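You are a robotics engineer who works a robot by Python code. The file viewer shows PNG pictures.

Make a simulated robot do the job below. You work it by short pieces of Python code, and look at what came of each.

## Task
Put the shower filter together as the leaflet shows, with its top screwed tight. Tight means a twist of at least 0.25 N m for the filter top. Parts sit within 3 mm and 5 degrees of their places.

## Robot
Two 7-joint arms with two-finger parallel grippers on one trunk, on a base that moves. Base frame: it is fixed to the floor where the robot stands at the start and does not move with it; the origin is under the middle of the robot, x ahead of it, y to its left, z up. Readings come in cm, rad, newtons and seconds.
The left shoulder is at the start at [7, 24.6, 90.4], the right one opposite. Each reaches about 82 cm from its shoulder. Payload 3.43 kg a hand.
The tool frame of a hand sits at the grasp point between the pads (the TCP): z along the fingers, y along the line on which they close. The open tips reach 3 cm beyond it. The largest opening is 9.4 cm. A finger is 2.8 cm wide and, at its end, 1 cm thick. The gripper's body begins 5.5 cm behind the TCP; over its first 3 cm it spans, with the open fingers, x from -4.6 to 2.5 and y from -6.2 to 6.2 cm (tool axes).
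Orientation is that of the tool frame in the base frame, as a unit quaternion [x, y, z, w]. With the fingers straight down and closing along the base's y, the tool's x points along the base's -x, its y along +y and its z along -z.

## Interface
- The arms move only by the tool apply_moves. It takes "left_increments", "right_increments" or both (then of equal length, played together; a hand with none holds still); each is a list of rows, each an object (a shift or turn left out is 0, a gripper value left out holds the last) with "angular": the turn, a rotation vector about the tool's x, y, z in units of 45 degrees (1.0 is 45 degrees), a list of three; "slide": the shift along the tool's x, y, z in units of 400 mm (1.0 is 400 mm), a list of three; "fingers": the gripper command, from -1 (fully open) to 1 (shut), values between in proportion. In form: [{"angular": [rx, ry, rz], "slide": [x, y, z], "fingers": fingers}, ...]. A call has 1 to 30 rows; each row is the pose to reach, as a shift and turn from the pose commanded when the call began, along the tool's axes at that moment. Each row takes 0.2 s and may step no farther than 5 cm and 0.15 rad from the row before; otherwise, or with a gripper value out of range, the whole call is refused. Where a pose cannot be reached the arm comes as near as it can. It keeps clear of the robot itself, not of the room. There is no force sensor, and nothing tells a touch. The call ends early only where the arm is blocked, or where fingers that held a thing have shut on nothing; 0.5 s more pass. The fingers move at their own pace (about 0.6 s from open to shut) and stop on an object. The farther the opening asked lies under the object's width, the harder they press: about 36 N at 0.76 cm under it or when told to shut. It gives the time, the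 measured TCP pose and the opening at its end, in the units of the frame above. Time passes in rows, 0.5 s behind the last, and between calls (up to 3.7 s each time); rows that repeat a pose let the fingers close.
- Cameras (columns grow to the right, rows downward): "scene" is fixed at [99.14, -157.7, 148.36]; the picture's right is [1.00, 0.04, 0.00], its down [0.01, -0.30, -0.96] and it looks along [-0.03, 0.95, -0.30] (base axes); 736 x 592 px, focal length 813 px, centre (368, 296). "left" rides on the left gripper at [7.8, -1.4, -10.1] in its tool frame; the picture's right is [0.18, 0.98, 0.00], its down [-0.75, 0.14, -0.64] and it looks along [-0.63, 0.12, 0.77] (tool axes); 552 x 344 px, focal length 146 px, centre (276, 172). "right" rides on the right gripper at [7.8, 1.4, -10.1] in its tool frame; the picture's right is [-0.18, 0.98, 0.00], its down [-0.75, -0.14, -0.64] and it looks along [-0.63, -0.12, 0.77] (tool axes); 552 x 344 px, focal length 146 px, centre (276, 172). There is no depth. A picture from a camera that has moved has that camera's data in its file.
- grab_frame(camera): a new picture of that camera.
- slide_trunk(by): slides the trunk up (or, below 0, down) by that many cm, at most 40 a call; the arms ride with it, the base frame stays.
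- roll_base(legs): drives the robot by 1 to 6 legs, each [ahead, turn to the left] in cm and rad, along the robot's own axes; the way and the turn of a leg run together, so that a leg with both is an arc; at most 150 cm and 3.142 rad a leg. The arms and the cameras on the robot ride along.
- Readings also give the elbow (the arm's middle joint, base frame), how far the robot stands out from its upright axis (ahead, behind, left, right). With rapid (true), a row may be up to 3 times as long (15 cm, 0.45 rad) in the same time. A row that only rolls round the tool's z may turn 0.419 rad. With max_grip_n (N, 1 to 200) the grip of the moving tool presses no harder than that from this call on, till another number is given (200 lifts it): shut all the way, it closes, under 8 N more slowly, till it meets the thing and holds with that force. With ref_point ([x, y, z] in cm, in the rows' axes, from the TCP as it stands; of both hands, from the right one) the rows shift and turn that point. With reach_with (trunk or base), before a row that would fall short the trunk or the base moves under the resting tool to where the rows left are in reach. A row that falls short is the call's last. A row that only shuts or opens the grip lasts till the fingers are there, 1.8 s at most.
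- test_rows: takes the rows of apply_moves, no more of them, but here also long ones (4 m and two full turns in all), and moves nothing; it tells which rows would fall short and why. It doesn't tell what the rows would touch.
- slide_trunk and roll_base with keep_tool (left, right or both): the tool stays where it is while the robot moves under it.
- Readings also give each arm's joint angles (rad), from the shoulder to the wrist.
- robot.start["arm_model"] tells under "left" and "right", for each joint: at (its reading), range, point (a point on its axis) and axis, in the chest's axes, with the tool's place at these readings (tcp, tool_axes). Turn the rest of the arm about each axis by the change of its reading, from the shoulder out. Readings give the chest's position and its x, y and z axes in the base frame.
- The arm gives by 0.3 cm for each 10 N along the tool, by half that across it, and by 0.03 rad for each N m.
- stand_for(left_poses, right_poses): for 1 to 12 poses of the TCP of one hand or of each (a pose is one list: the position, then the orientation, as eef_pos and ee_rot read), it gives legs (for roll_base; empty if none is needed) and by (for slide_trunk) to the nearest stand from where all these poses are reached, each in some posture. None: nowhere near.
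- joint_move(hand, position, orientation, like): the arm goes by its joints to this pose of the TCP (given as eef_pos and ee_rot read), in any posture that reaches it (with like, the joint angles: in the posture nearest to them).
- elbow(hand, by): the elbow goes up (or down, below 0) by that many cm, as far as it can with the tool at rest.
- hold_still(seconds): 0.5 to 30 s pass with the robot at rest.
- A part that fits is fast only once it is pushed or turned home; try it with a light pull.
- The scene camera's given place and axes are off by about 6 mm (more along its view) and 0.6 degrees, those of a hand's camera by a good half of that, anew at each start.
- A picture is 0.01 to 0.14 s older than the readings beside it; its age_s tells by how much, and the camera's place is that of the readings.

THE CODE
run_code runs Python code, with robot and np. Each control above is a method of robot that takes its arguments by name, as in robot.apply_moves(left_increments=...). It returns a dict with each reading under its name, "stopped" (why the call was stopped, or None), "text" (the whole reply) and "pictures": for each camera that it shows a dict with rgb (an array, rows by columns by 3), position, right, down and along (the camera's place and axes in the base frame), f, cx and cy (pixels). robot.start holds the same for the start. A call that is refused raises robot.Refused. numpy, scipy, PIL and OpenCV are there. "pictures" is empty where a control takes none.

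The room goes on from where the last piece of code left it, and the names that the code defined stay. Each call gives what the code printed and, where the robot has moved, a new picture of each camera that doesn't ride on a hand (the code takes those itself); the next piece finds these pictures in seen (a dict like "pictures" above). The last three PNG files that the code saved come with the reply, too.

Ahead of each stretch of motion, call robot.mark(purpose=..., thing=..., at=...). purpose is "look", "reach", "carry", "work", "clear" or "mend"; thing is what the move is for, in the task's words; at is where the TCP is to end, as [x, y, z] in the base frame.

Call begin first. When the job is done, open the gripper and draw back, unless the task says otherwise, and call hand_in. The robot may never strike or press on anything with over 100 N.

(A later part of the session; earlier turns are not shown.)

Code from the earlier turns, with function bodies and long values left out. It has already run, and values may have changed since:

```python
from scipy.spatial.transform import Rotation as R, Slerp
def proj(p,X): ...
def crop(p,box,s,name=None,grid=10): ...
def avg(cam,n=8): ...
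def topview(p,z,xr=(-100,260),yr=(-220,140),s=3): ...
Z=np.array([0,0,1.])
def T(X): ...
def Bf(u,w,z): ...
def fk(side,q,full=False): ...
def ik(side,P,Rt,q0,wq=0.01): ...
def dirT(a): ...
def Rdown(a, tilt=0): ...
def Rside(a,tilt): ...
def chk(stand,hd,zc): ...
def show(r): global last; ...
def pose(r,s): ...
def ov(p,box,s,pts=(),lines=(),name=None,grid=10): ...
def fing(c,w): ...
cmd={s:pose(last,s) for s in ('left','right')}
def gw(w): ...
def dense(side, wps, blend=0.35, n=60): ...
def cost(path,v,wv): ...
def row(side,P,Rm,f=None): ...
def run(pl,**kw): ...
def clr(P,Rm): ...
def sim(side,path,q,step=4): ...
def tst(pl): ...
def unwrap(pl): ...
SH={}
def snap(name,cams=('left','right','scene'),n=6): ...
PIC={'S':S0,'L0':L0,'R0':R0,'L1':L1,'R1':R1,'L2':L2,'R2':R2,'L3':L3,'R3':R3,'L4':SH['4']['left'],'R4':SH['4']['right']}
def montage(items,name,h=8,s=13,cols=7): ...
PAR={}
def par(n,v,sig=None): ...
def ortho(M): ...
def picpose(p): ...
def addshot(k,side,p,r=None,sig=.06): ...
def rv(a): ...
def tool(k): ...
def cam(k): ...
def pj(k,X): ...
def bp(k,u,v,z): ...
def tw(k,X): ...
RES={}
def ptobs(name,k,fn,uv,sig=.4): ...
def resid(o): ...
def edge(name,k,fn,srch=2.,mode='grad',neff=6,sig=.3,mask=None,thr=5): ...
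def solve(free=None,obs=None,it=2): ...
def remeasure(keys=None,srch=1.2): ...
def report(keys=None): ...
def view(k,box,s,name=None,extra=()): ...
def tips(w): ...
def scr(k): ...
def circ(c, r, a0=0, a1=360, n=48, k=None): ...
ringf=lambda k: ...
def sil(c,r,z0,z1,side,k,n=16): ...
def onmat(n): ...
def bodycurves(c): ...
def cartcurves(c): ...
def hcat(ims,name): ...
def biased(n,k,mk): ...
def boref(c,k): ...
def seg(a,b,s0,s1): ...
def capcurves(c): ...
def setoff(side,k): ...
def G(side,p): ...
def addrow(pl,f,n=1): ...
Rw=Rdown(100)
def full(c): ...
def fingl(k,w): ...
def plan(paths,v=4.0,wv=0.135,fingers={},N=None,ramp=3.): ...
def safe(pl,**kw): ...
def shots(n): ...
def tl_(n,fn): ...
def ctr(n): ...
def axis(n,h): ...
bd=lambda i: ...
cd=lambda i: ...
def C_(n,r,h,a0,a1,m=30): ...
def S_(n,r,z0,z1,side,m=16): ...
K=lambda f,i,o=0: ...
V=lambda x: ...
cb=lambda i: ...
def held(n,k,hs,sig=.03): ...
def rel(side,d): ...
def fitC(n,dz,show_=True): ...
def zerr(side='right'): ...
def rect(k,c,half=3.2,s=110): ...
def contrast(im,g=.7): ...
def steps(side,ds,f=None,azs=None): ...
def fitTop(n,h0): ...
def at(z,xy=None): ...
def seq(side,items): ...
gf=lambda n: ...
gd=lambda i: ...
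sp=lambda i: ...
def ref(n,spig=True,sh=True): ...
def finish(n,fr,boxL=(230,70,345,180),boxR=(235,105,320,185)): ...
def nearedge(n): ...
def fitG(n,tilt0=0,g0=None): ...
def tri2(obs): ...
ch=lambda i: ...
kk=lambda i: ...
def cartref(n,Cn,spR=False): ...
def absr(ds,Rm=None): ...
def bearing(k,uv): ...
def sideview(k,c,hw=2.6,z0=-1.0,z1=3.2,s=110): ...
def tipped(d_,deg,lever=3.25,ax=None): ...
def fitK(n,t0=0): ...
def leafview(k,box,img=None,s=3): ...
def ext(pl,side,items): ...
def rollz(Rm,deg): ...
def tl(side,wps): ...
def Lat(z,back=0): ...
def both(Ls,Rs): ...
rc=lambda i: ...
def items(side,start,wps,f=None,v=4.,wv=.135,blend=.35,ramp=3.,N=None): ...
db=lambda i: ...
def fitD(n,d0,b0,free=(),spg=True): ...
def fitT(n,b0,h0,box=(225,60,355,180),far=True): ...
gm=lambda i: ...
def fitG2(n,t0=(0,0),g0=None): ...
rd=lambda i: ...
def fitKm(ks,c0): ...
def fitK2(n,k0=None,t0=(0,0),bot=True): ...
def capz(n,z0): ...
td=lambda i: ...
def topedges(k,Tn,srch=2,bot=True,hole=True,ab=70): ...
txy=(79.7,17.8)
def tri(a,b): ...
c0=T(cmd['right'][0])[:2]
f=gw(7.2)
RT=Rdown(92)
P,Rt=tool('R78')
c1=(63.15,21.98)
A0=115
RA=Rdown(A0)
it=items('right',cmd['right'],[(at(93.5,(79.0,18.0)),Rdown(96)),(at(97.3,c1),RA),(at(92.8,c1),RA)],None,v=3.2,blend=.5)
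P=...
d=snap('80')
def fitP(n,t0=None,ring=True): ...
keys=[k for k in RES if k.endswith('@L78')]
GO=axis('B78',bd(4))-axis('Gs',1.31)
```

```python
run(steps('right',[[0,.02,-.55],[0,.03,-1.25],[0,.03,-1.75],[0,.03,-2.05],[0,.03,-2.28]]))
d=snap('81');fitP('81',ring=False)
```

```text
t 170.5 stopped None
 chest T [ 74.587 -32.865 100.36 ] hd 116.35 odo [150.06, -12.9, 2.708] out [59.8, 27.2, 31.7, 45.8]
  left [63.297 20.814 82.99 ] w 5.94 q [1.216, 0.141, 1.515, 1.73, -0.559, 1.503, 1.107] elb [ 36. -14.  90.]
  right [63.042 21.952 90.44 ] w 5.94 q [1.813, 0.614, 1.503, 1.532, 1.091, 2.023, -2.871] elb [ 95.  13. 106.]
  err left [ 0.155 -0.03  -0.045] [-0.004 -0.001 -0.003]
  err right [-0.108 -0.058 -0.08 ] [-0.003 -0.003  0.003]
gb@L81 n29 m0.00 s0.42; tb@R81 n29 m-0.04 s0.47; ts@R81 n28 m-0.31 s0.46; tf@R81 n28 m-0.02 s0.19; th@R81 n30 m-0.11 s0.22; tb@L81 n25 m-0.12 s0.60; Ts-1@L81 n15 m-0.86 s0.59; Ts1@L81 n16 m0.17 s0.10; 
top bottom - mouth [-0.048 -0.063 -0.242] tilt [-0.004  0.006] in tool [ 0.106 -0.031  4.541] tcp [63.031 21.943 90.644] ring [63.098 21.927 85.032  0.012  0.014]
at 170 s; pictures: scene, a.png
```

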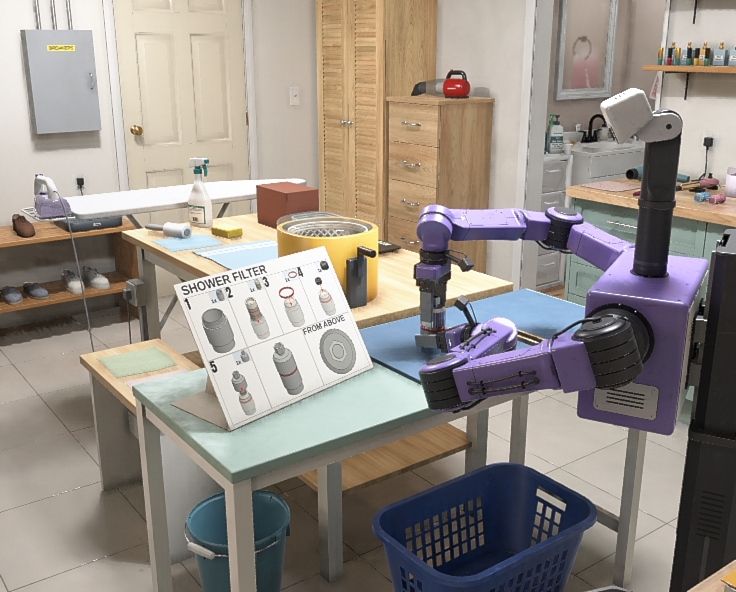

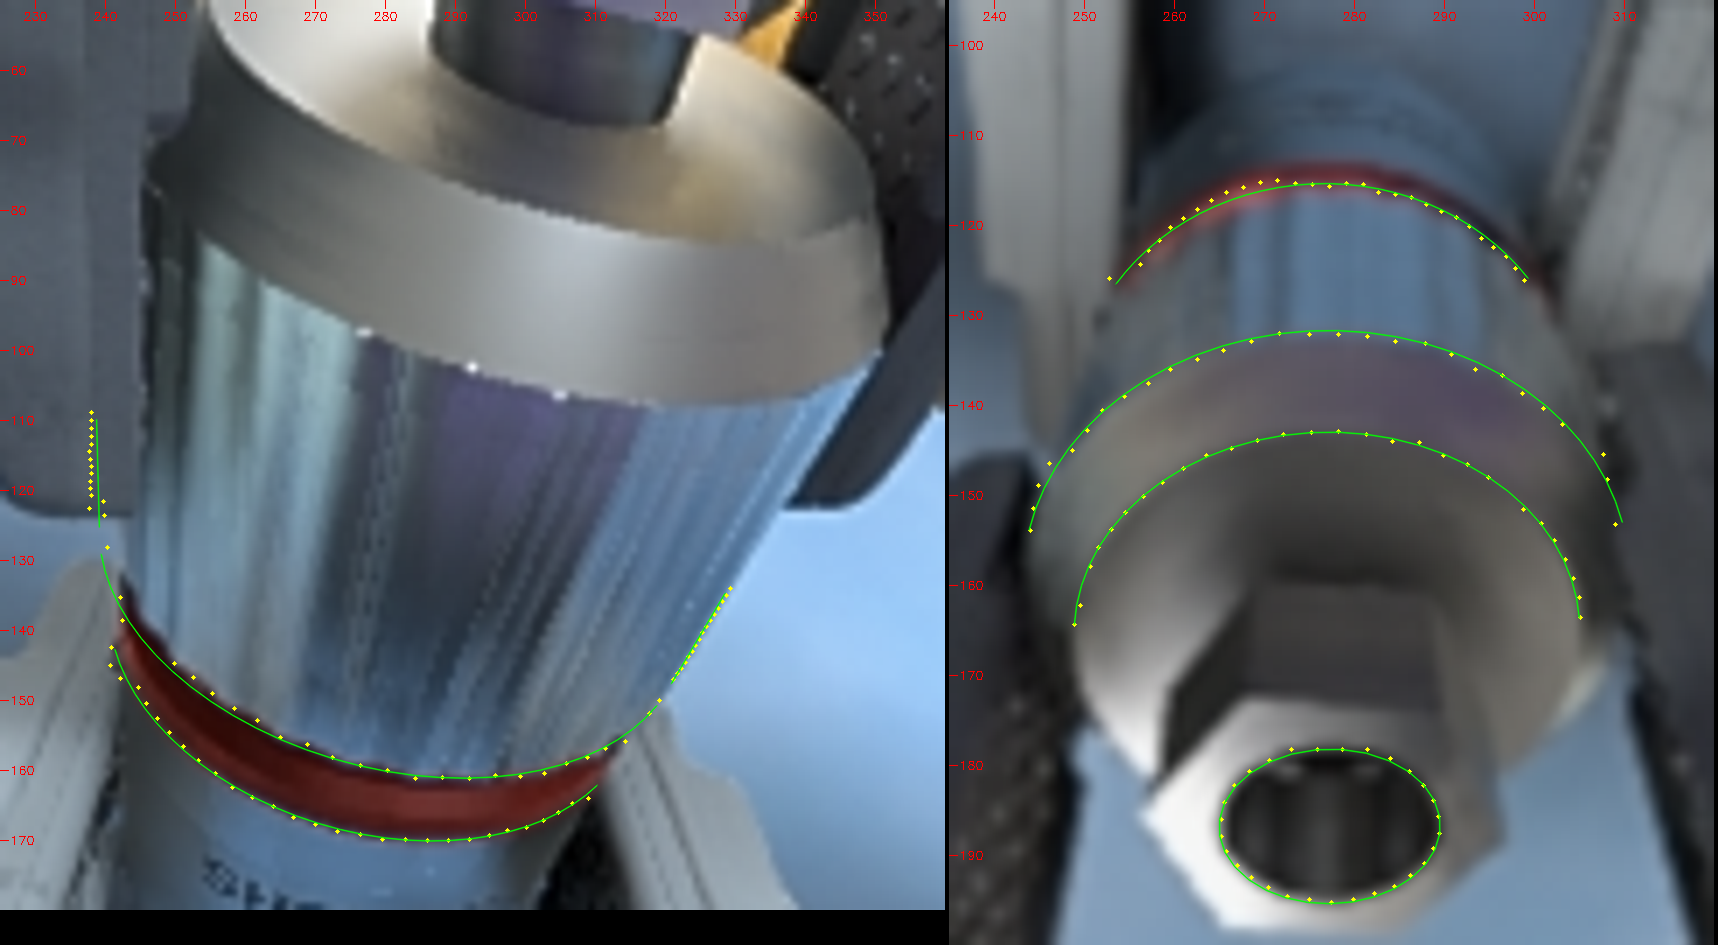

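```python
par('Ax',PAR['Gs'],[.1,.1,.02,.005,.005]);par('tz',[1.05],[.5])
def gap(n):
    shots(n);L='L'+n;par('Ax',PAR['Gs'],[.1,.1,.005,.002,.002]);z0=PAR['tz'][0]
    edge('gb',L,C_('Ax',K(gd,1),V(0),-60,60),1.5);solve(['Ax'],['gb@'+L])
    best=None
    for z in np.arange(.25,1.2,.1):
        par('tz',[z],[.5]);edge('tf',L,C_('Ax',K(td,2),lambda:PAR['tz'][0]+td(3),-45,45),1.5,thr=3);edge('tb',L,C_('Ax',K(td,0),lambda:PAR['tz'][0],-50,50),1.,thr=3)
        edge('ts',L,C_('Ax',K(td,0),lambda:PAR['tz'][0]+td(1),-45,45),1.5,thr=3)
        sc=sum(len(RES[k+L]['uv']) for k in('tf@','tb@','ts@'))
        if best is None or sc>best[0]: best=(sc,z,{k+L:RES[k+L] for k in('tf@','tb@','ts@')})
    RES.update(best[2]);out=[]
    for k in best[2]:
        par('tz',[best[1]],[.5])
        if len(RES[k]['uv'])>3: solve(['tz'],[k])
        out.append(PAR['tz'][0])
    im=view(L,(225,50,360,180),6)
    for k in list(best[2])+['gb@'+L]: del RES[k]
    print(n,'top over shoulder (flat, bottom, barrel edge)',np.round(out,2),PAR['Ax'][:3]);return im
def turn(a0,a1,step=22,dz=0,f=None,soft=True):
    P=cmd['right'][0];n=int(np.ceil(abs(a1-a0)/step+(1 if soft else 0)));w=np.ones(n)
    if soft: w[0]=w[-1]=.5
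    s=np.cumsum(w)/w.sum();return [(P+dz*x*Z,Rdown(a0+(a1-a0)*x),f) for x in s]
a=gap('81')
robot.mark(purpose='work',thing='filter top',at=[float(x) for x in rel('right',[0,0,-.6])])
run(steps('right',[[0,0,-.15],[0,0,-.3]]))
d=snap('82');b=gap('82')
if zerr()>0.12:
    run(seq('right',turn(115,25,step=16)))
    d=snap('83');hcat([a,b,gap('83')],'a.png')
else: hcat([a,b],'a.png')
```

```text
81 top over shoulder (flat, bottom, barrel edge) [0.99 1.   0.97] [63.086 21.958 85.032]
t 171.0 stopped None
 chest T [ 74.598 -32.899 100.37 ] hd 116.34 odo [150.06, -12.9, 2.708] out [59.8, 27.2, 31.7, 45.8]
  left [63.297 20.814 82.98 ] w 5.94 q [1.215, 0.141, 1.515, 1.728, -0.559, 1.501, 1.108] elb [ 36. -14.  90.]
  right [63.042 21.952 90.44 ] w 5.93 q [1.813, 0.613, 1.501, 1.529, 1.091, 2.023, -2.871] elb [ 95.  13. 106.]
  err left [ 0.155 -0.03  -0.055] [ 0.     0.001 -0.004]
  err right [-0.108 -0.058  0.22 ] [-0.    -0.002  0.003]
82 top over shoulder (flat, bottom, barrel edge) [0.91 0.96 0.91] [63.091 21.947 85.032]
t 172.9 stopped None
 chest T [ 74.606 -32.905 100.34 ] hd 116.35 odo [150.06, -12.9, 2.708] out [59.9, 27.2, 31.7, 45.8]
  left [63.276 20.819 82.97 ] w 5.91 q [1.213, 0.143, 1.517, 1.728, -0.557, 1.499, 1.112] elb [ 36. -14.  90.]
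  right [63.221 21.937 90.4  ] w 5.93 q [1.695, 0.611, 1.656, 1.525, 0.922, 2.154, -1.37] elb [ 95.  13. 104.]
  err left [ 0.134 -0.026 -0.065] [-0.003 -0.002 -0.008]
  err right [ 0.071 -0.073  0.18 ] [ 0.003 -0.001 -0.   ]
83 top over shoulder (flat, bottom, barrel edge) [0.87 0.9  0.85] [63.053 21.93  85.032]
at 173 s; pictures: scene
```

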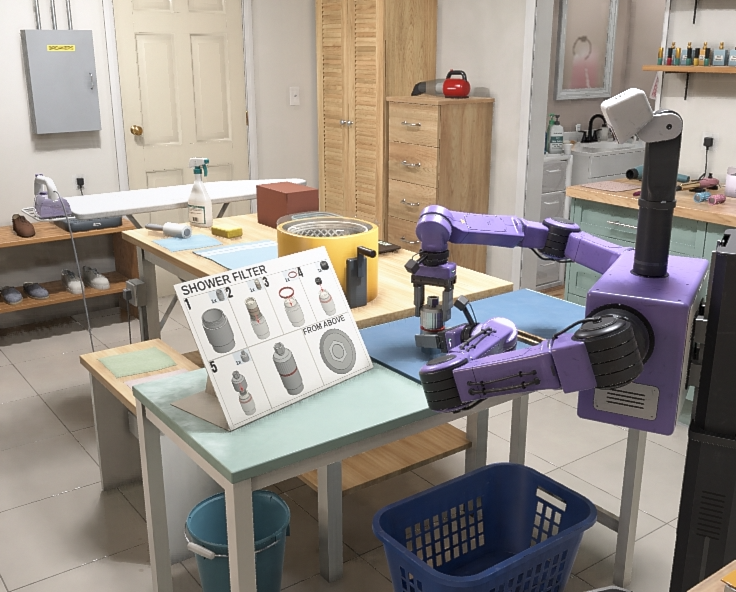

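```python
hcat([crop(SH[k]['left'],(225,50,360,200),5) for k in('82','83')]+[crop(SH['83']['right'],(230,95,325,205),5)],'a.png')
hcat([crop(SH[k]['scene'],(410,290,460,360),10) for k in('82','83')],'b.png')
```

```text
at 173 s; pictures: a.png, b.png
```

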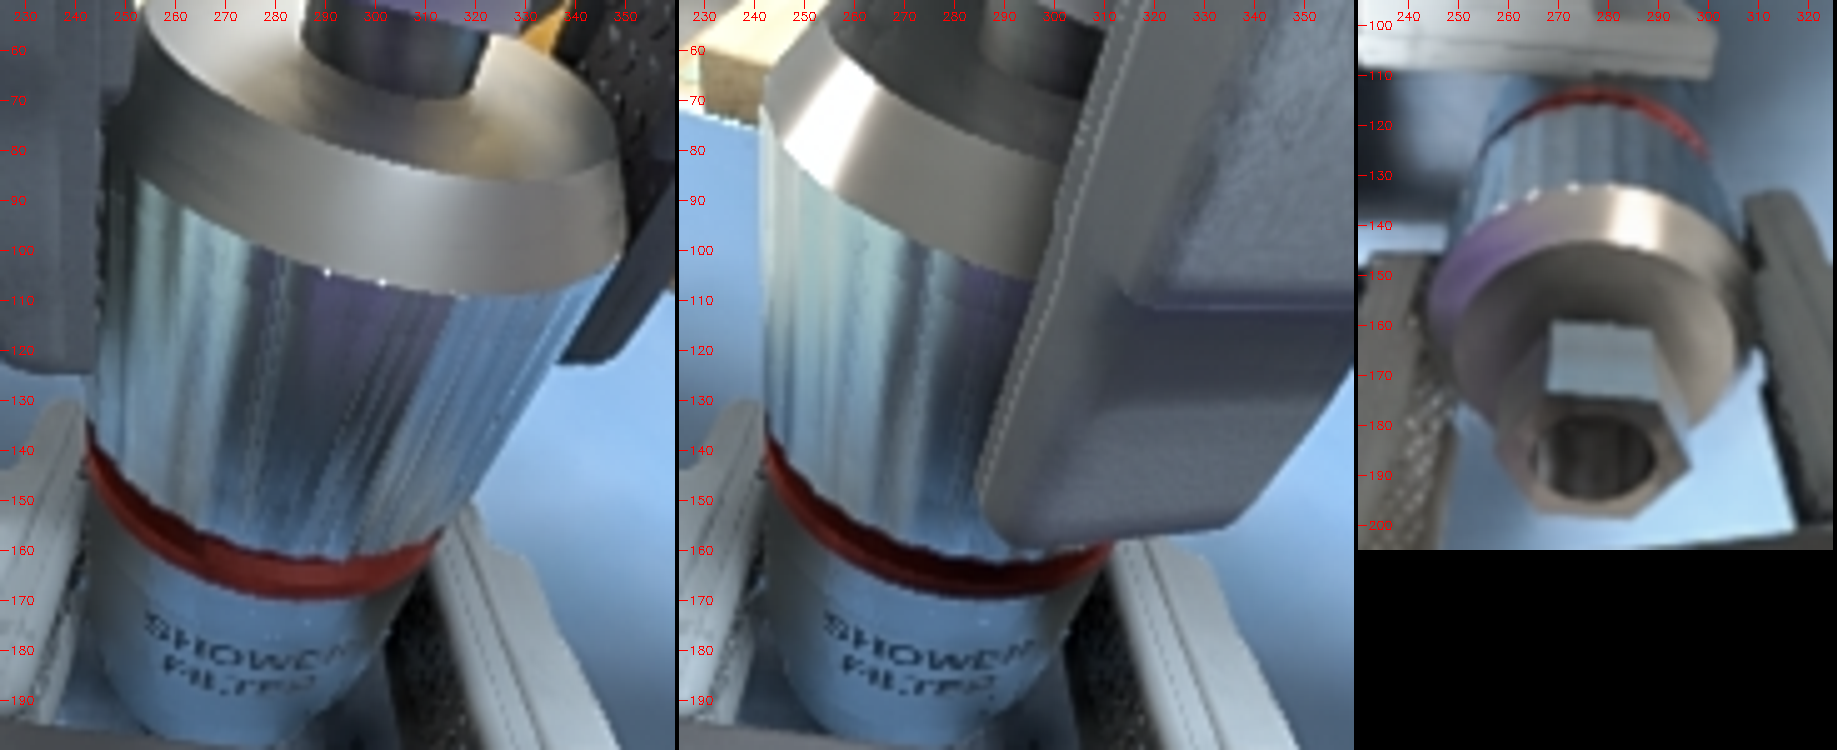

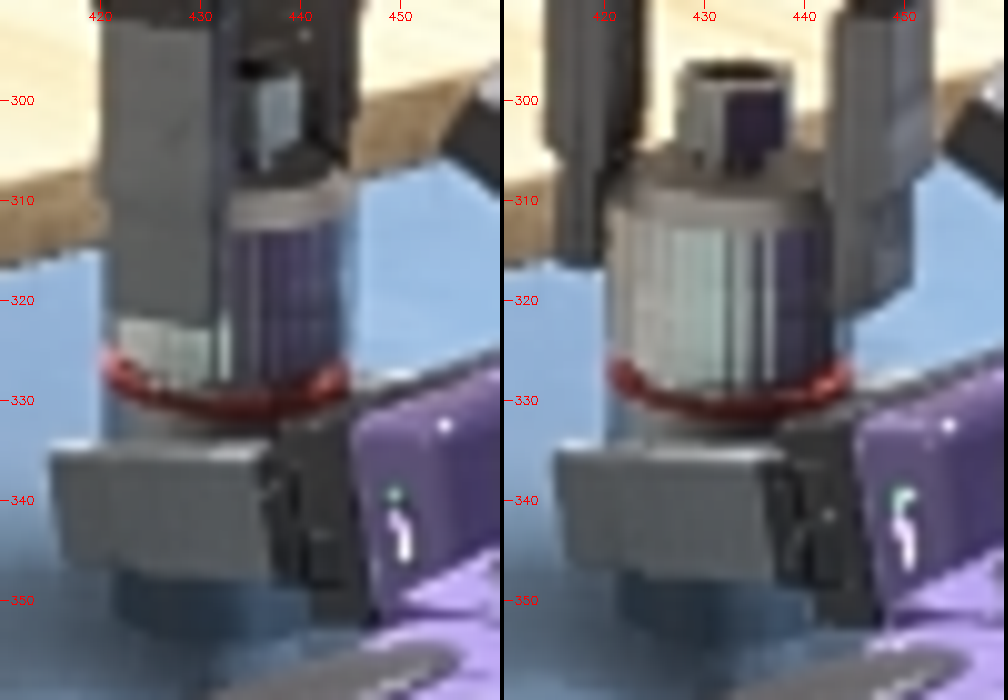

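```python
P=rel('right',[0,0,-.15])
it=[(P,Rdown(17),None)]+[(P,Rm,None) for _,Rm,_ in turn(17,-215,step=22.5)]
safe(seq('right',it))
d=snap('84');hcat([gap('84'),crop(d['right'],(230,95,325,205),6),crop(d['scene'],(410,290,460,360),9)],'a.png')
```

```text
{'right_increments': 13} every row is in reach
t 176.1 stopped None
 chest T [ 74.576 -32.894 100.32 ] hd 116.35 odo [150.06, -12.9, 2.708] out [59.3, 27.2, 31.7, 45.1]
  left [63.291 20.806 82.99 ] w 5.91 q [1.216, 0.141, 1.515, 1.73, -0.559, 1.501, 1.107] elb [ 36. -14.  90.]
  right [63.202 21.977 90.25 ] w 5.93 q [1.388, 0.536, 2.07, 1.532, 0.347, 2.569, 2.524] elb [93. 13. 97.]
  err left [ 0.149 -0.038 -0.045] [-0.001 -0.    -0.   ]
  err right [ 0.052 -0.033  0.18 ] [-0.002 -0.004  0.001]
84 top over shoulder (flat, bottom, barrel edge) [0.71 0.76 0.7 ] [63.045 21.861 85.032]
at 176 s; pictures: scene, a.png
```

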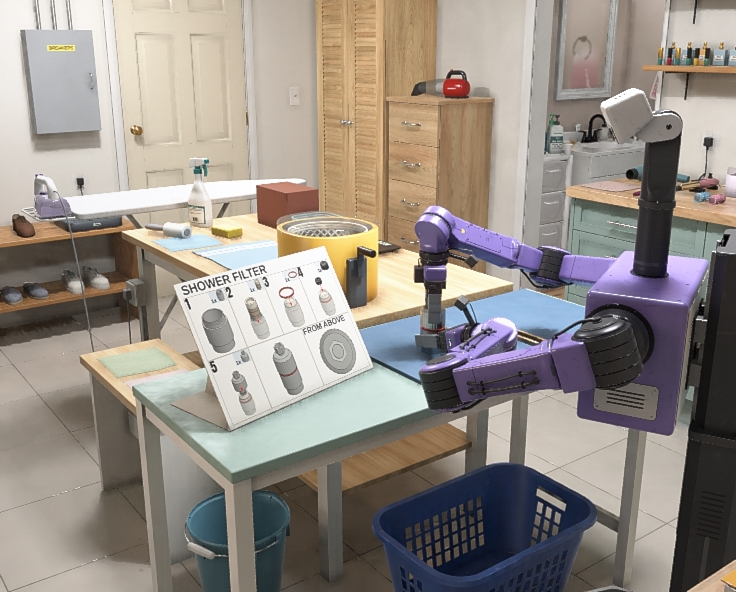

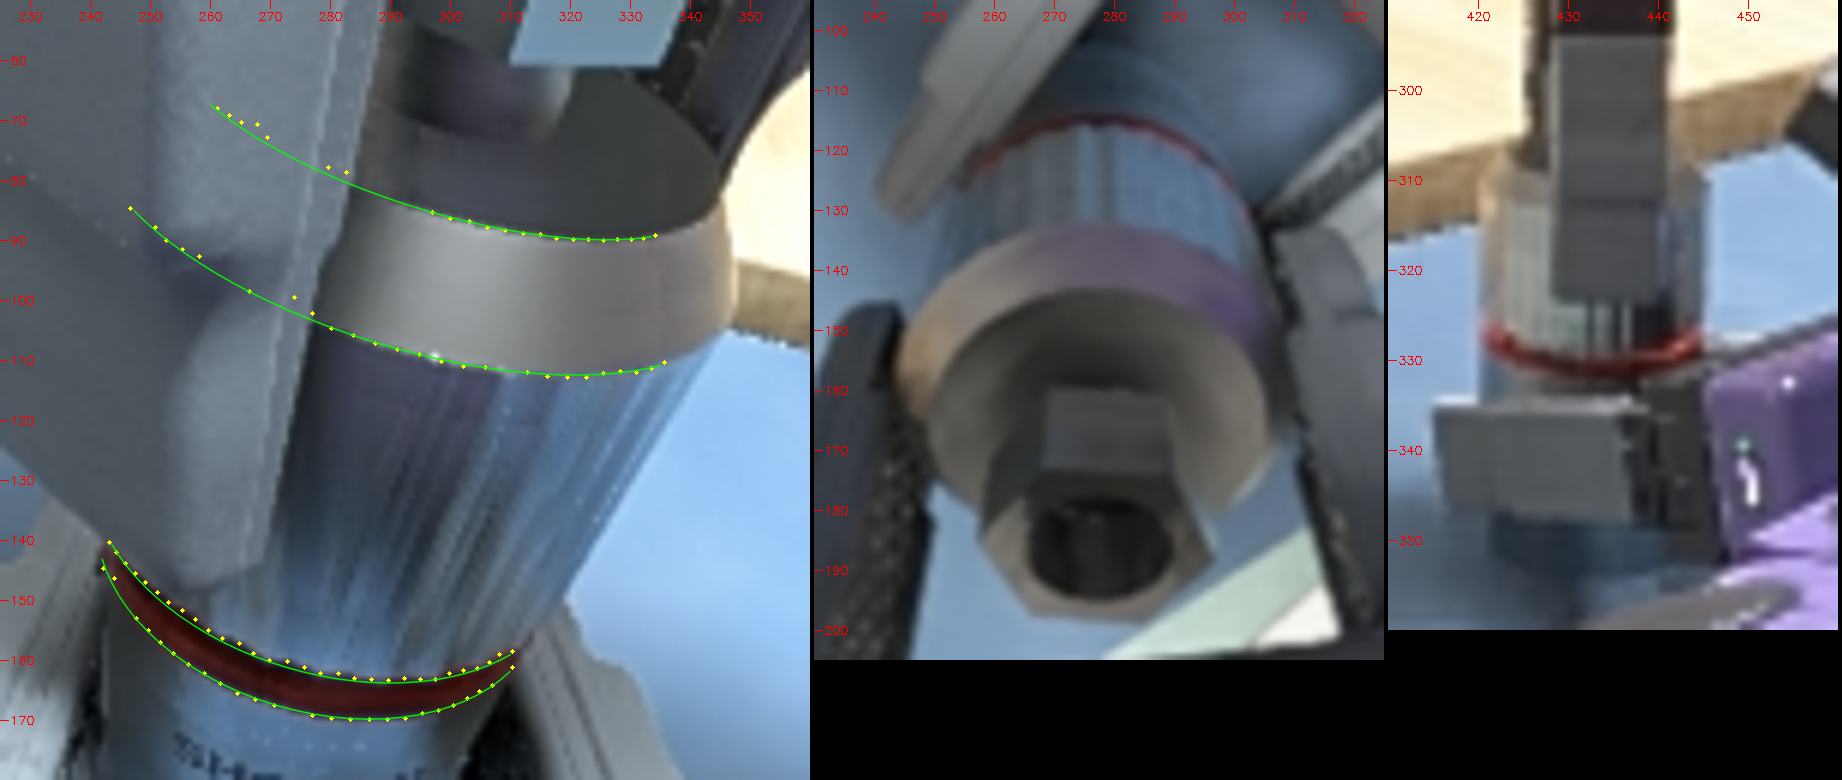

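```python
f=gw(7.0)
it=[(*cmd['right'],f)]+turn(-215,95,step=22.5,f=f);it+=[(*it[-1][:2],1.)]
safe(seq('right',it),max_grip_n=16)
d=snap('85');a=gap('85')
assert 5.8<last['right_grip_width']<6.05 and T(last['right_elbow'])[2]>92
P=rel('right',[0,0,-.2])
it=[(P,Rdown(88),None)]+[(P,Rm,None) for _,Rm,_ in turn(88,-220,step=22.5)]
safe(seq('right',it))
d=snap('86');hcat([gap('86'),crop(d['right'],(230,95,325,205),6),crop(d['scene'],(410,290,460,360),9)],'a.png')
```

```text
{'right_increments': 17} every row is in reach
t 180.9 stopped None
 chest T [ 74.597 -32.885 100.36 ] hd 116.35 odo [150.06, -12.9, 2.708] out [59.8, 27.2, 31.7, 46.0]
  left [63.276 20.819 82.98 ] w 5.91 q [1.215, 0.141, 1.515, 1.73, -0.559, 1.501, 1.11] elb [ 36. -14.  90.]
  right [63.166 22.108 90.13 ] w 5.93 q [1.878, 0.607, 1.405, 1.534, 1.19, 1.939, -2.494] elb [ 95.  13. 108.]
  err left [ 0.134 -0.026 -0.055] [-0.002  0.    -0.006]
  err right [0.016 0.098 0.06 ] [-0.003 -0.001 -0.004]
85 top over shoulder (flat, bottom, barrel edge) [0.74 0.79 0.74] [63.031 21.881 85.032]
{'right_increments': 16} every row is in reach
t 184.7 stopped None
 chest T [ 74.44  -32.952 100.5  ] hd 116.34 odo [150.06, -12.9, 2.708] out [59.4, 27.2, 31.7, 45.1]
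  left [63.283 20.812 82.98 ] w 5.9 q [1.213, 0.143, 1.515, 1.728, -0.559, 1.497, 1.112] elb [ 36. -13.  90.]
  right [63.135 21.941 89.96 ] w 5.93 q [1.391, 0.539, 2.051, 1.531, 0.375, 2.539, 2.634] elb [93. 13. 97.]
  err left [ 0.141 -0.032 -0.055] [-0.003 -0.    -0.005]
  err right [-0.015 -0.069  0.09 ] [-0.002  0.004 -0.   ]
86 top over shoulder (flat, bottom, barrel edge) [0.57 0.6  0.56] [63.037 21.889 85.032]
at 185 s; pictures: scene, a.png
```

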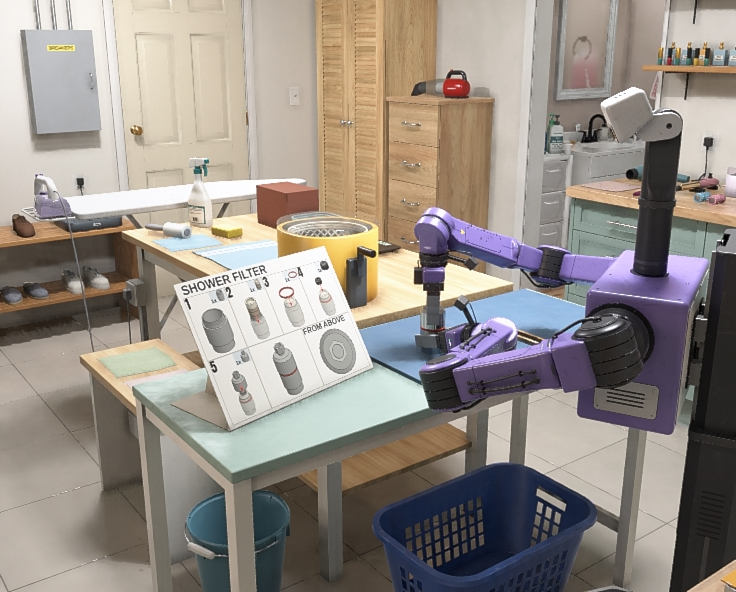

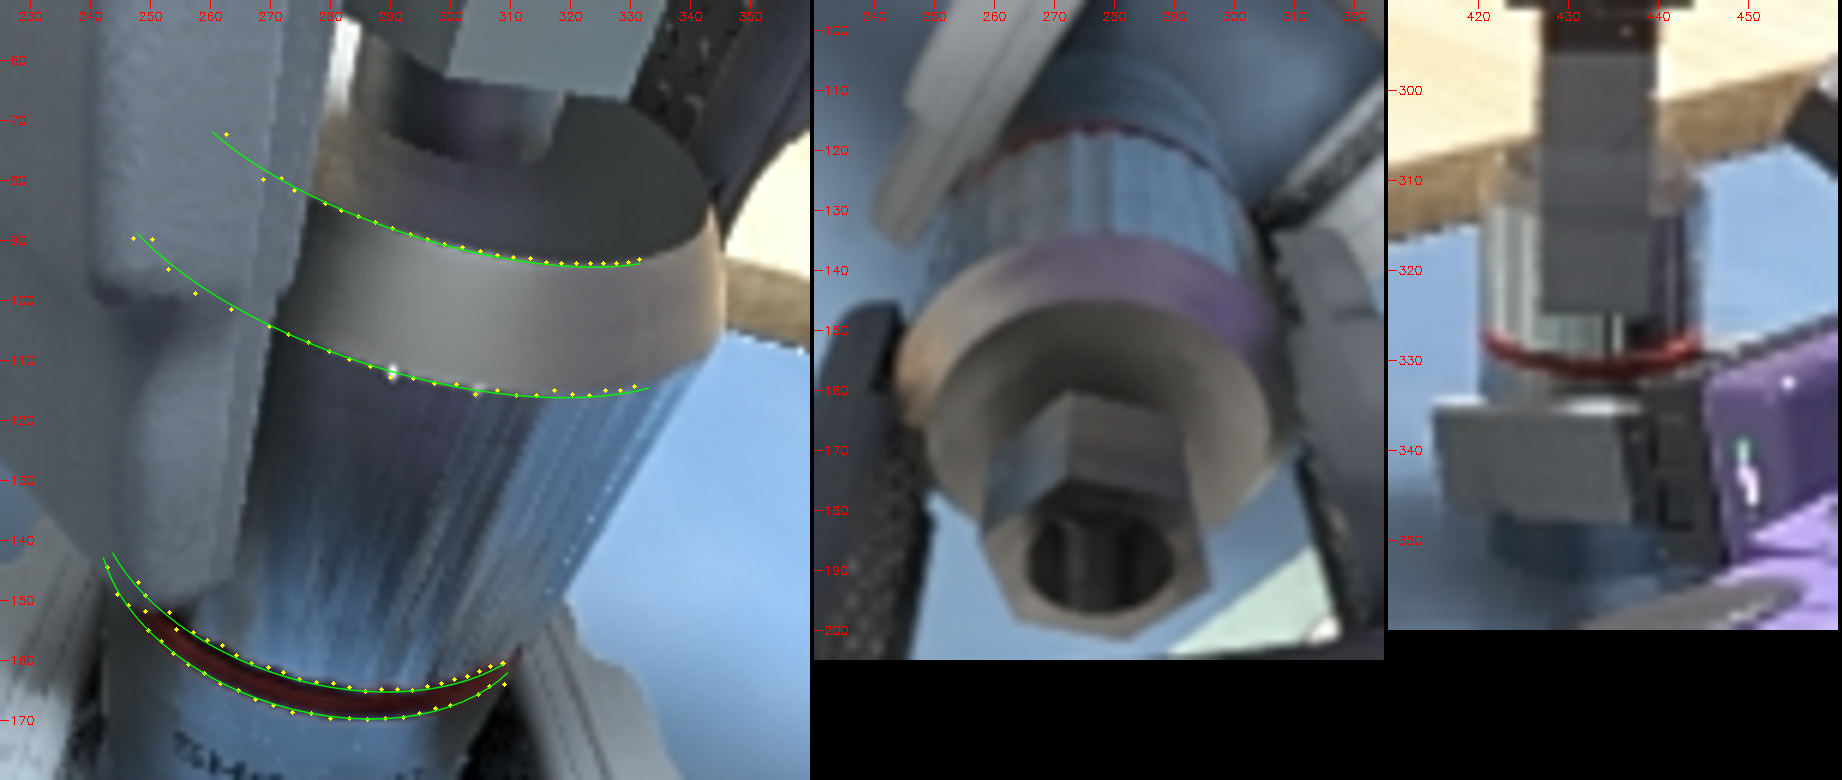

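```python
def twist():
    o=[]
    for s in('right','left'):
        P,Rm=pose(last,s);o.append(R.from_matrix(Rm@cmd[s][1].T).as_rotvec()[2])
    print('  twist about vertical right/left',np.round(o,4));return o[0]
it=[(*cmd['right'],f)]+turn(-220,105,step=23.3,f=f);it+=[(*it[-1][:2],1.)]
safe(seq('right',it),max_grip_n=16);twist()
d=snap('87');a=gap('87')
assert 5.8<last['right_grip_width']<6.05 and T(last['right_elbow'])[2]>92
P=rel('right',[0,0,-.15])
it=[(P,Rdown(98),None)]+[(P,Rm,None) for _,Rm,_ in turn(98,-80,step=22.5)]
safe(seq('right',it));twist()
d=snap('88');hcat([gap('88'),crop(SH['87']['right'],(240,105,315,205),6),crop(d['right'],(240,105,315,205),6)],'a.png')
```

```text
{'right_increments': 17} every row is in reach
t 189.8 stopped None
 chest T [ 74.532 -32.885 100.34 ] hd 116.35 odo [150.06, -12.9, 2.708] out [59.7, 27.2, 31.7, 46.0]
  left [63.29 20.82 82.98] w 5.9 q [1.215, 0.141, 1.515, 1.73, -0.559, 1.499, 1.11] elb [ 36. -14.  90.]
  right [63.177 21.946 89.98 ] w 5.91 q [1.904, 0.604, 1.367, 1.534, 1.23, 1.906, -2.656] elb [ 95.  12. 108.]
  err left [ 0.148 -0.024 -0.055] [-0.003 -0.    -0.005]
  err right [ 0.027 -0.064  0.11 ] [-0.003 -0.001 -0.001]
  twist about vertical right/left [ 0.001 -0.002]
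87 top over shoulder (flat, bottom, barrel edge) [0.57 0.62 0.57] [63.053 21.896 85.032]
{'right_increments': 10} every row is in reach
t 192.4 stopped None
 chest T [ 74.522 -32.915 100.34 ] hd 116.35 odo [150.06, -12.9, 2.708] out [64.0, 27.2, 31.7, 45.9]
  left [63.29 20.82 82.98] w 5.9 q [1.215, 0.141, 1.517, 1.728, -0.557, 1.497, 1.108] elb [ 36. -14.  90.]
  right [63.112 22.024 89.84 ] w 5.91 q [1.66, 0.613, 1.688, 1.532, 0.888, 2.162, 0.461] elb [ 95.  13. 103.]
  err left [ 0.148 -0.024 -0.055] [-0.005 -0.002 -0.004]
  err right [-0.038  0.014  0.12 ] [ 0.002 -0.005 -0.001]
  twist about vertical right/left [ 0.001 -0.004]
88 top over shoulder (flat, bottom, barrel edge) [0.47 0.51 0.47] [63.07  21.906 85.032]
at 192 s; pictures: scene, a.png
```

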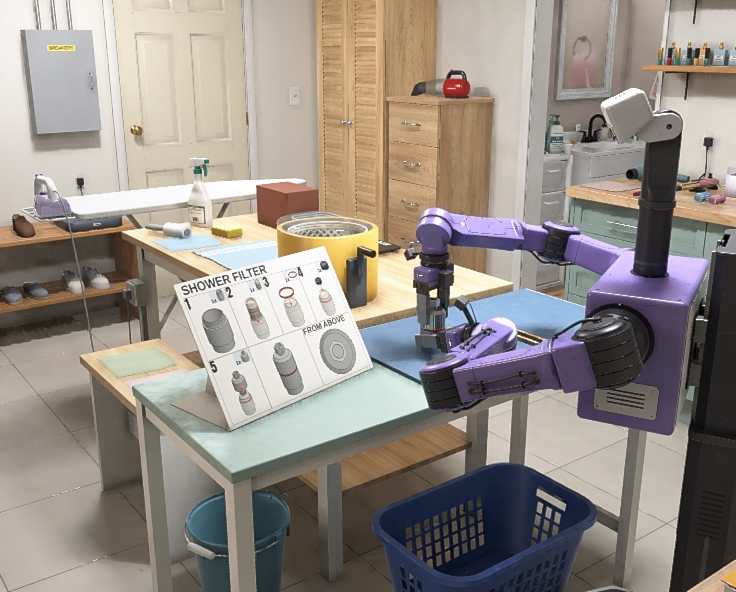

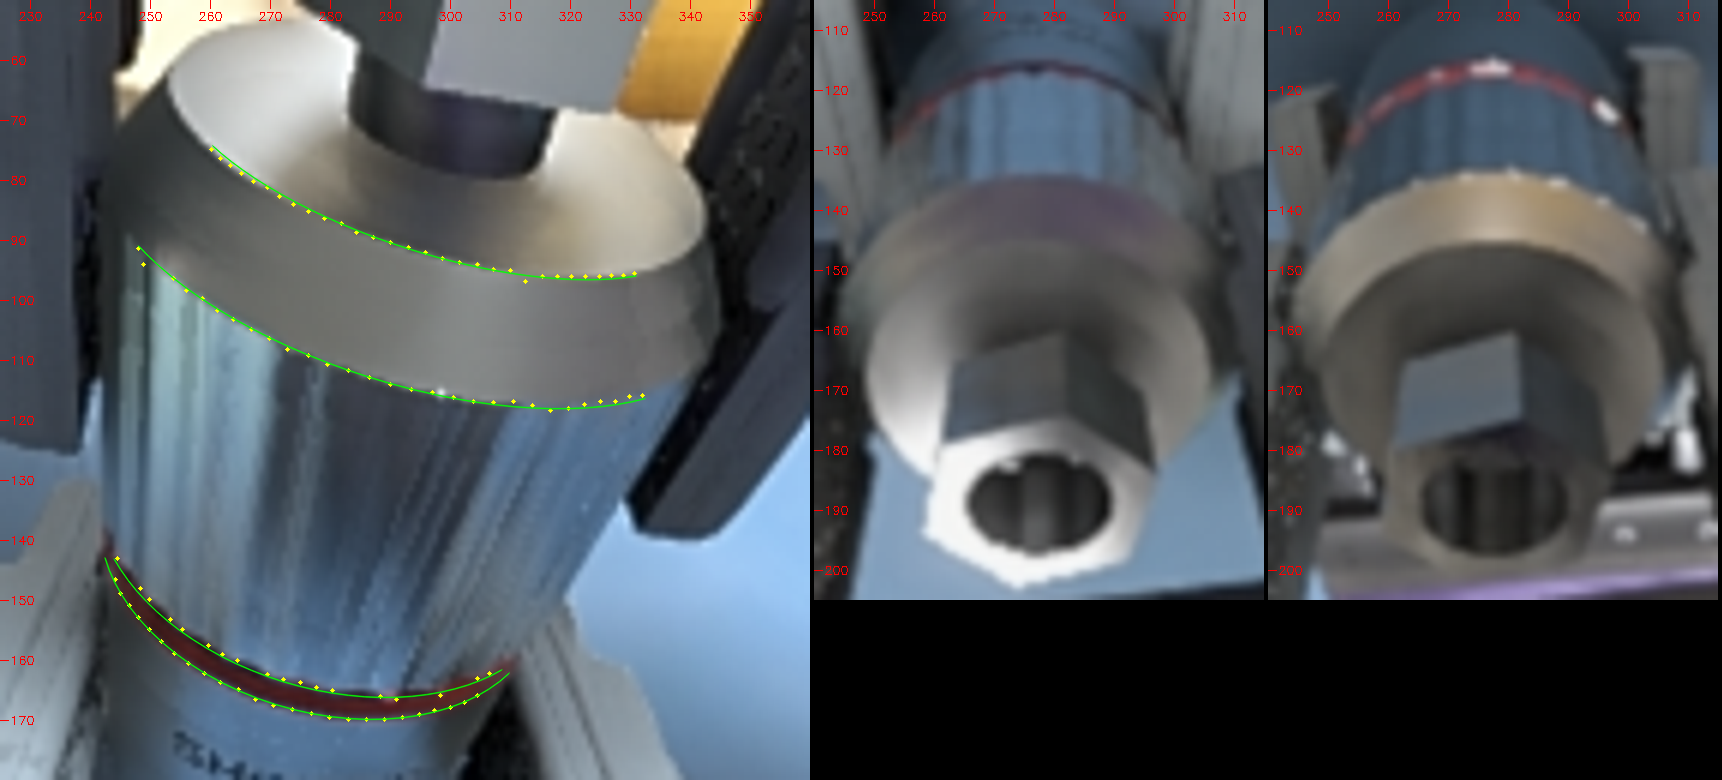

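```python
az=-80
for a1 in(-130,-180,-228):
    safe(seq('right',turn(az,a1,step=14)));az=a1
    if twist()>0.006: break
d=snap('89');hcat([gap('89'),crop(SH['88']['right'],(240,105,315,205),6),crop(d['right'],(240,105,315,205),6)],'a.png')
```

```text
{'right_increments': 5} every row is in reach
t 193.8 stopped None
 chest T [ 74.447 -32.816 100.23 ] hd 116.34 odo [150.06, -12.9, 2.708] out [59.8, 27.2, 31.7, 45.9]
  left [63.288 20.834 82.98 ] w 5.9 q [1.216, 0.143, 1.518, 1.73, -0.555, 1.497, 1.108] elb [ 36. -14.  90.]
  right [63.074 22.041 89.81 ] w 5.91 q [1.573, 0.597, 1.805, 1.529, 0.742, 2.272, 1.267] elb [ 95.  14. 101.]
  err left [ 0.146 -0.01  -0.055] [-0.006 -0.002 -0.005]
  err right [-0.076  0.031  0.09 ] [-0.003 -0.003 -0.002]
  twist about vertical right/left [ 0.002 -0.005]
{'right_increments': 5} every row is in reach
t 195.3 stopped None
 chest T [ 74.529 -32.985 100.34 ] hd 116.34 odo [150.06, -12.9, 2.708] out [59.7, 27.2, 31.7, 45.7]
  left [63.296 20.828 82.98 ] w 5.9 q [1.215, 0.143, 1.515, 1.73, -0.557, 1.497, 1.108] elb [ 36. -14.  90.]
  right [63.209 22.049 89.92 ] w 5.91 q [1.466, 0.571, 1.946, 1.532, 0.55, 2.412, 2.039] elb [94. 14. 99.]
  err left [ 0.154 -0.016 -0.055] [-0.004 -0.001 -0.003]
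  err right [0.059 0.039 0.2  ] [-0.003  0.001 -0.001]
  twist about vertical right/left [ 0.001 -0.003]
{'right_increments': 5} every row is in reach
t 196.7 stopped None
 chest T [ 74.522 -32.979 100.34 ] hd 116.34 odo [150.06, -12.9, 2.708] out [59.4, 27.2, 31.7, 45.1]
  left [63.296 20.828 82.98 ] w 5.9 q [1.215, 0.143, 1.517, 1.73, -0.557, 1.497, 1.11] elb [ 36. -14.  90.]
  right [63.213 22.071 89.89 ] w 5.91 q [1.381, 0.536, 2.063, 1.529, 0.354, 2.555, 2.756] elb [93. 13. 97.]
  err left [ 0.154 -0.016 -0.055] [-0.004 -0.002 -0.005]
  err right [0.063 0.061 0.17 ] [-0.002  0.004 -0.002]
  twist about vertical right/left [ 0.002 -0.002]
89 top over shoulder (flat, bottom, barrel edge) [0.39 0.42 0.38] [63.077 21.912 85.032]
at 197 s; pictures: scene, a.png
```

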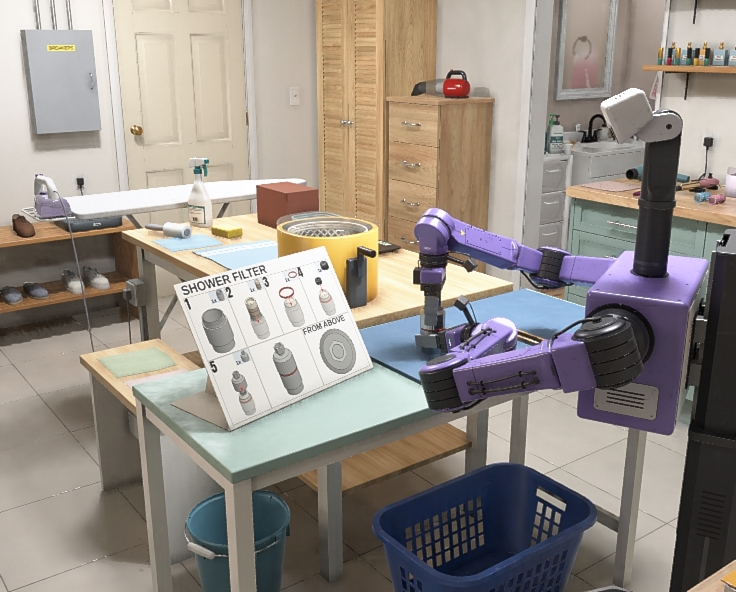

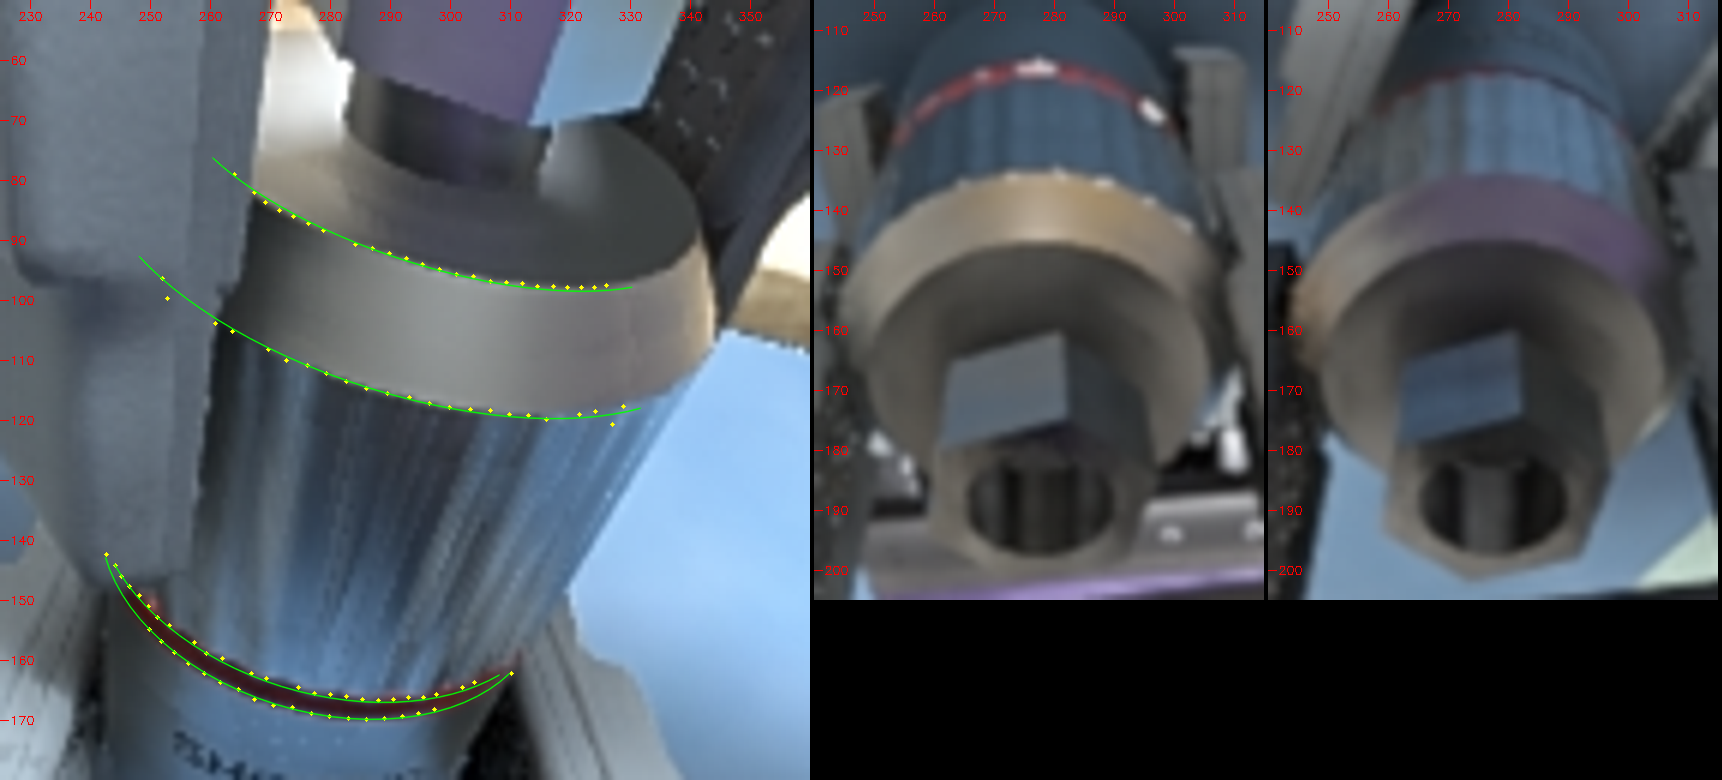

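```python
it=[(*cmd['right'],f)]+turn(-228,20,step=23.3,f=f);it+=[(*it[-1][:2],1.)]
safe(seq('right',it),max_grip_n=16);twist()
d=snap('90');a=gap('90')
assert 5.8<last['right_grip_width']<6.05
P=rel('right',[0,0,-.1])
it=[(P,Rdown(14),None)]+[(P,Rm,None) for _,Rm,_ in turn(14,-35,step=14)]
run(seq('right',it));az=-35
while twist()<0.006 and az>-190:
    run(seq('right',turn(az,az-35,step=12)));az-=35
print(az)
d=snap('91');hcat([gap('91'),crop(SH['90']['right'],(240,105,315,205),6),crop(d['right'],(240,105,315,205),6)],'a.png')
```

```text
{'right_increments': 14} every row is in reach
t 201.0 stopped None
 chest T [ 74.528 -32.971 100.29 ] hd 116.34 odo [150.06, -12.9, 2.708] out [59.8, 27.2, 31.7, 45.9]
  left [63.29 20.82 82.98] w 5.9 q [1.216, 0.141, 1.517, 1.73, -0.559, 1.503, 1.108] elb [ 36. -14.  90.]
  right [63.182 22.032 89.75 ] w 5.91 q [1.81, 0.616, 1.487, 1.538, 1.101, 1.998, -1.204] elb [ 95.  13. 106.]
  err left [ 0.148 -0.024 -0.055] [-0.003 -0.    -0.005]
  err right [0.032 0.022 0.03 ] [ 0.     0.    -0.001]
  twist about vertical right/left [ 0.001 -0.002]
90 top over shoulder (flat, bottom, barrel edge) [0.37 0.35 0.37] [63.017 21.908 85.032]
t 202.7 stopped None
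 chest T [ 74.522 -32.979 100.3  ] hd 116.34 odo [150.06, -12.9, 2.708] out [64.3, 27.2, 31.7, 45.7]
  left [63.282 20.826 82.98 ] w 5.9 q [1.216, 0.143, 1.517, 1.73, -0.557, 1.499, 1.108] elb [ 36. -14.  90.]
  right [63.184 22.018 89.72 ] w 5.88 q [1.728, 0.618, 1.592, 1.536, 0.991, 2.08, -0.279] elb [ 95.  13. 104.]
  err left [ 0.14  -0.018 -0.055] [-0.002 -0.002 -0.004]
  err right [0.034 0.008 0.1  ] [0.    0.    0.001]
  twist about vertical right/left [-0.001 -0.001]
t 204.0 stopped None
 chest T [ 74.522 -32.979 100.38 ] hd 116.34 odo [150.06, -12.9, 2.708] out [64.5, 27.2, 31.7, 46.0]
  left [63.288 20.834 82.98 ] w 5.9 q [1.215, 0.143, 1.515, 1.728, -0.559, 1.497, 1.11] elb [ 36. -14.  90.]
  right [63.163 22.009 89.7  ] w 5.88 q [1.662, 0.614, 1.679, 1.538, 0.895, 2.15, 0.298] elb [ 95.  13. 103.]
  err left [ 0.146 -0.01  -0.055] [-0.005  0.    -0.002]
  err right [ 0.013 -0.001  0.08 ] [ 0.001 -0.004  0.001]
  twist about vertical right/left [-0.001 -0.004]
t 205.4 stopped None
 chest T [ 74.509 -32.994 100.38 ] hd 116.35 odo [150.06, -12.9, 2.708] out [61.5, 27.2, 31.8, 46.0]
  left [63.311 20.816 82.88 ] w 5.87 q [1.215, 0.148, 1.515, 1.733, -0.555, 1.487, 1.11] elb [ 36. -14.  90.]
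  right [63.126 22.026 89.71 ] w 5.91 q [1.613, 0.609, 1.742, 1.538, 0.819, 2.206, 0.867] elb [ 95.  13. 102.]
  err left [ 0.17  -0.029 -0.155] [-0.013  0.001  0.002]
  err right [-0.024  0.016  0.09 ] [ 0.     0.    -0.007]
  twist about vertical right/left [ 0.007 -0.013]
-105
91 top over shoulder (flat, bottom, barrel edge) [0.39 0.31 0.4 ] [63.075 21.96  85.032]
at 205 s; pictures: scene, a.png
```

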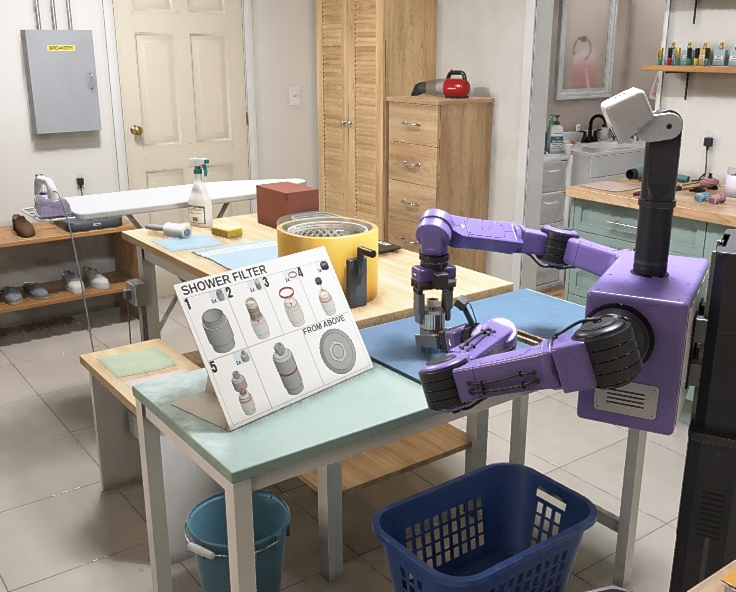

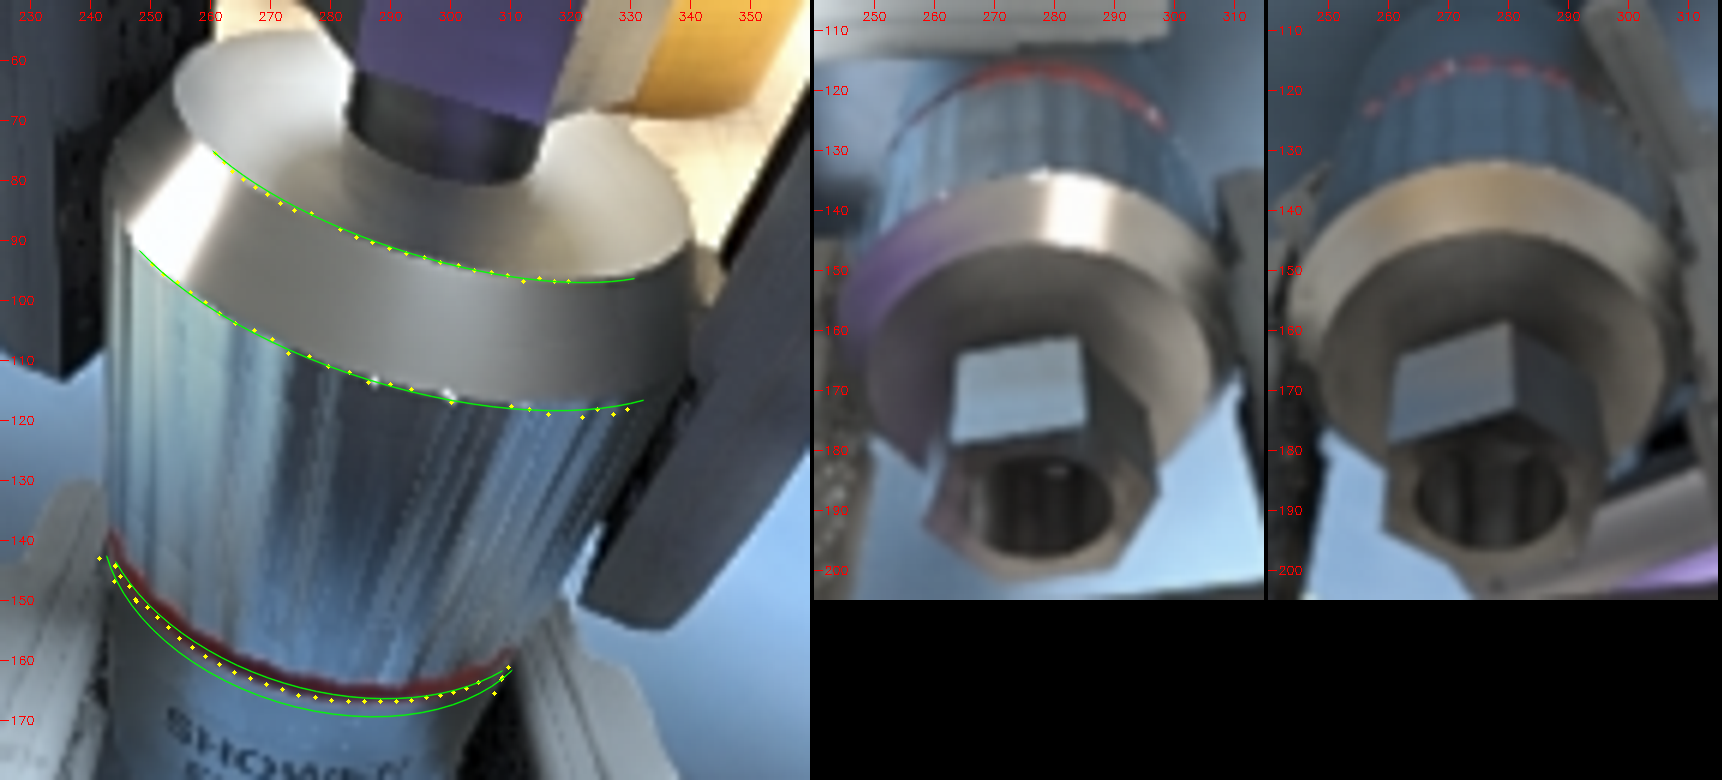

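```python
hcat([contrast(crop(SH[k]['left'],(220,115,340,205),5)) for k in('88','90','91')],'a.png')
hcat([crop(SH[k]['scene'],(410,290,460,360),10) for k in('88','90','91')],'b.png')
```

```text
at 205 s; pictures: a.png, b.png
```

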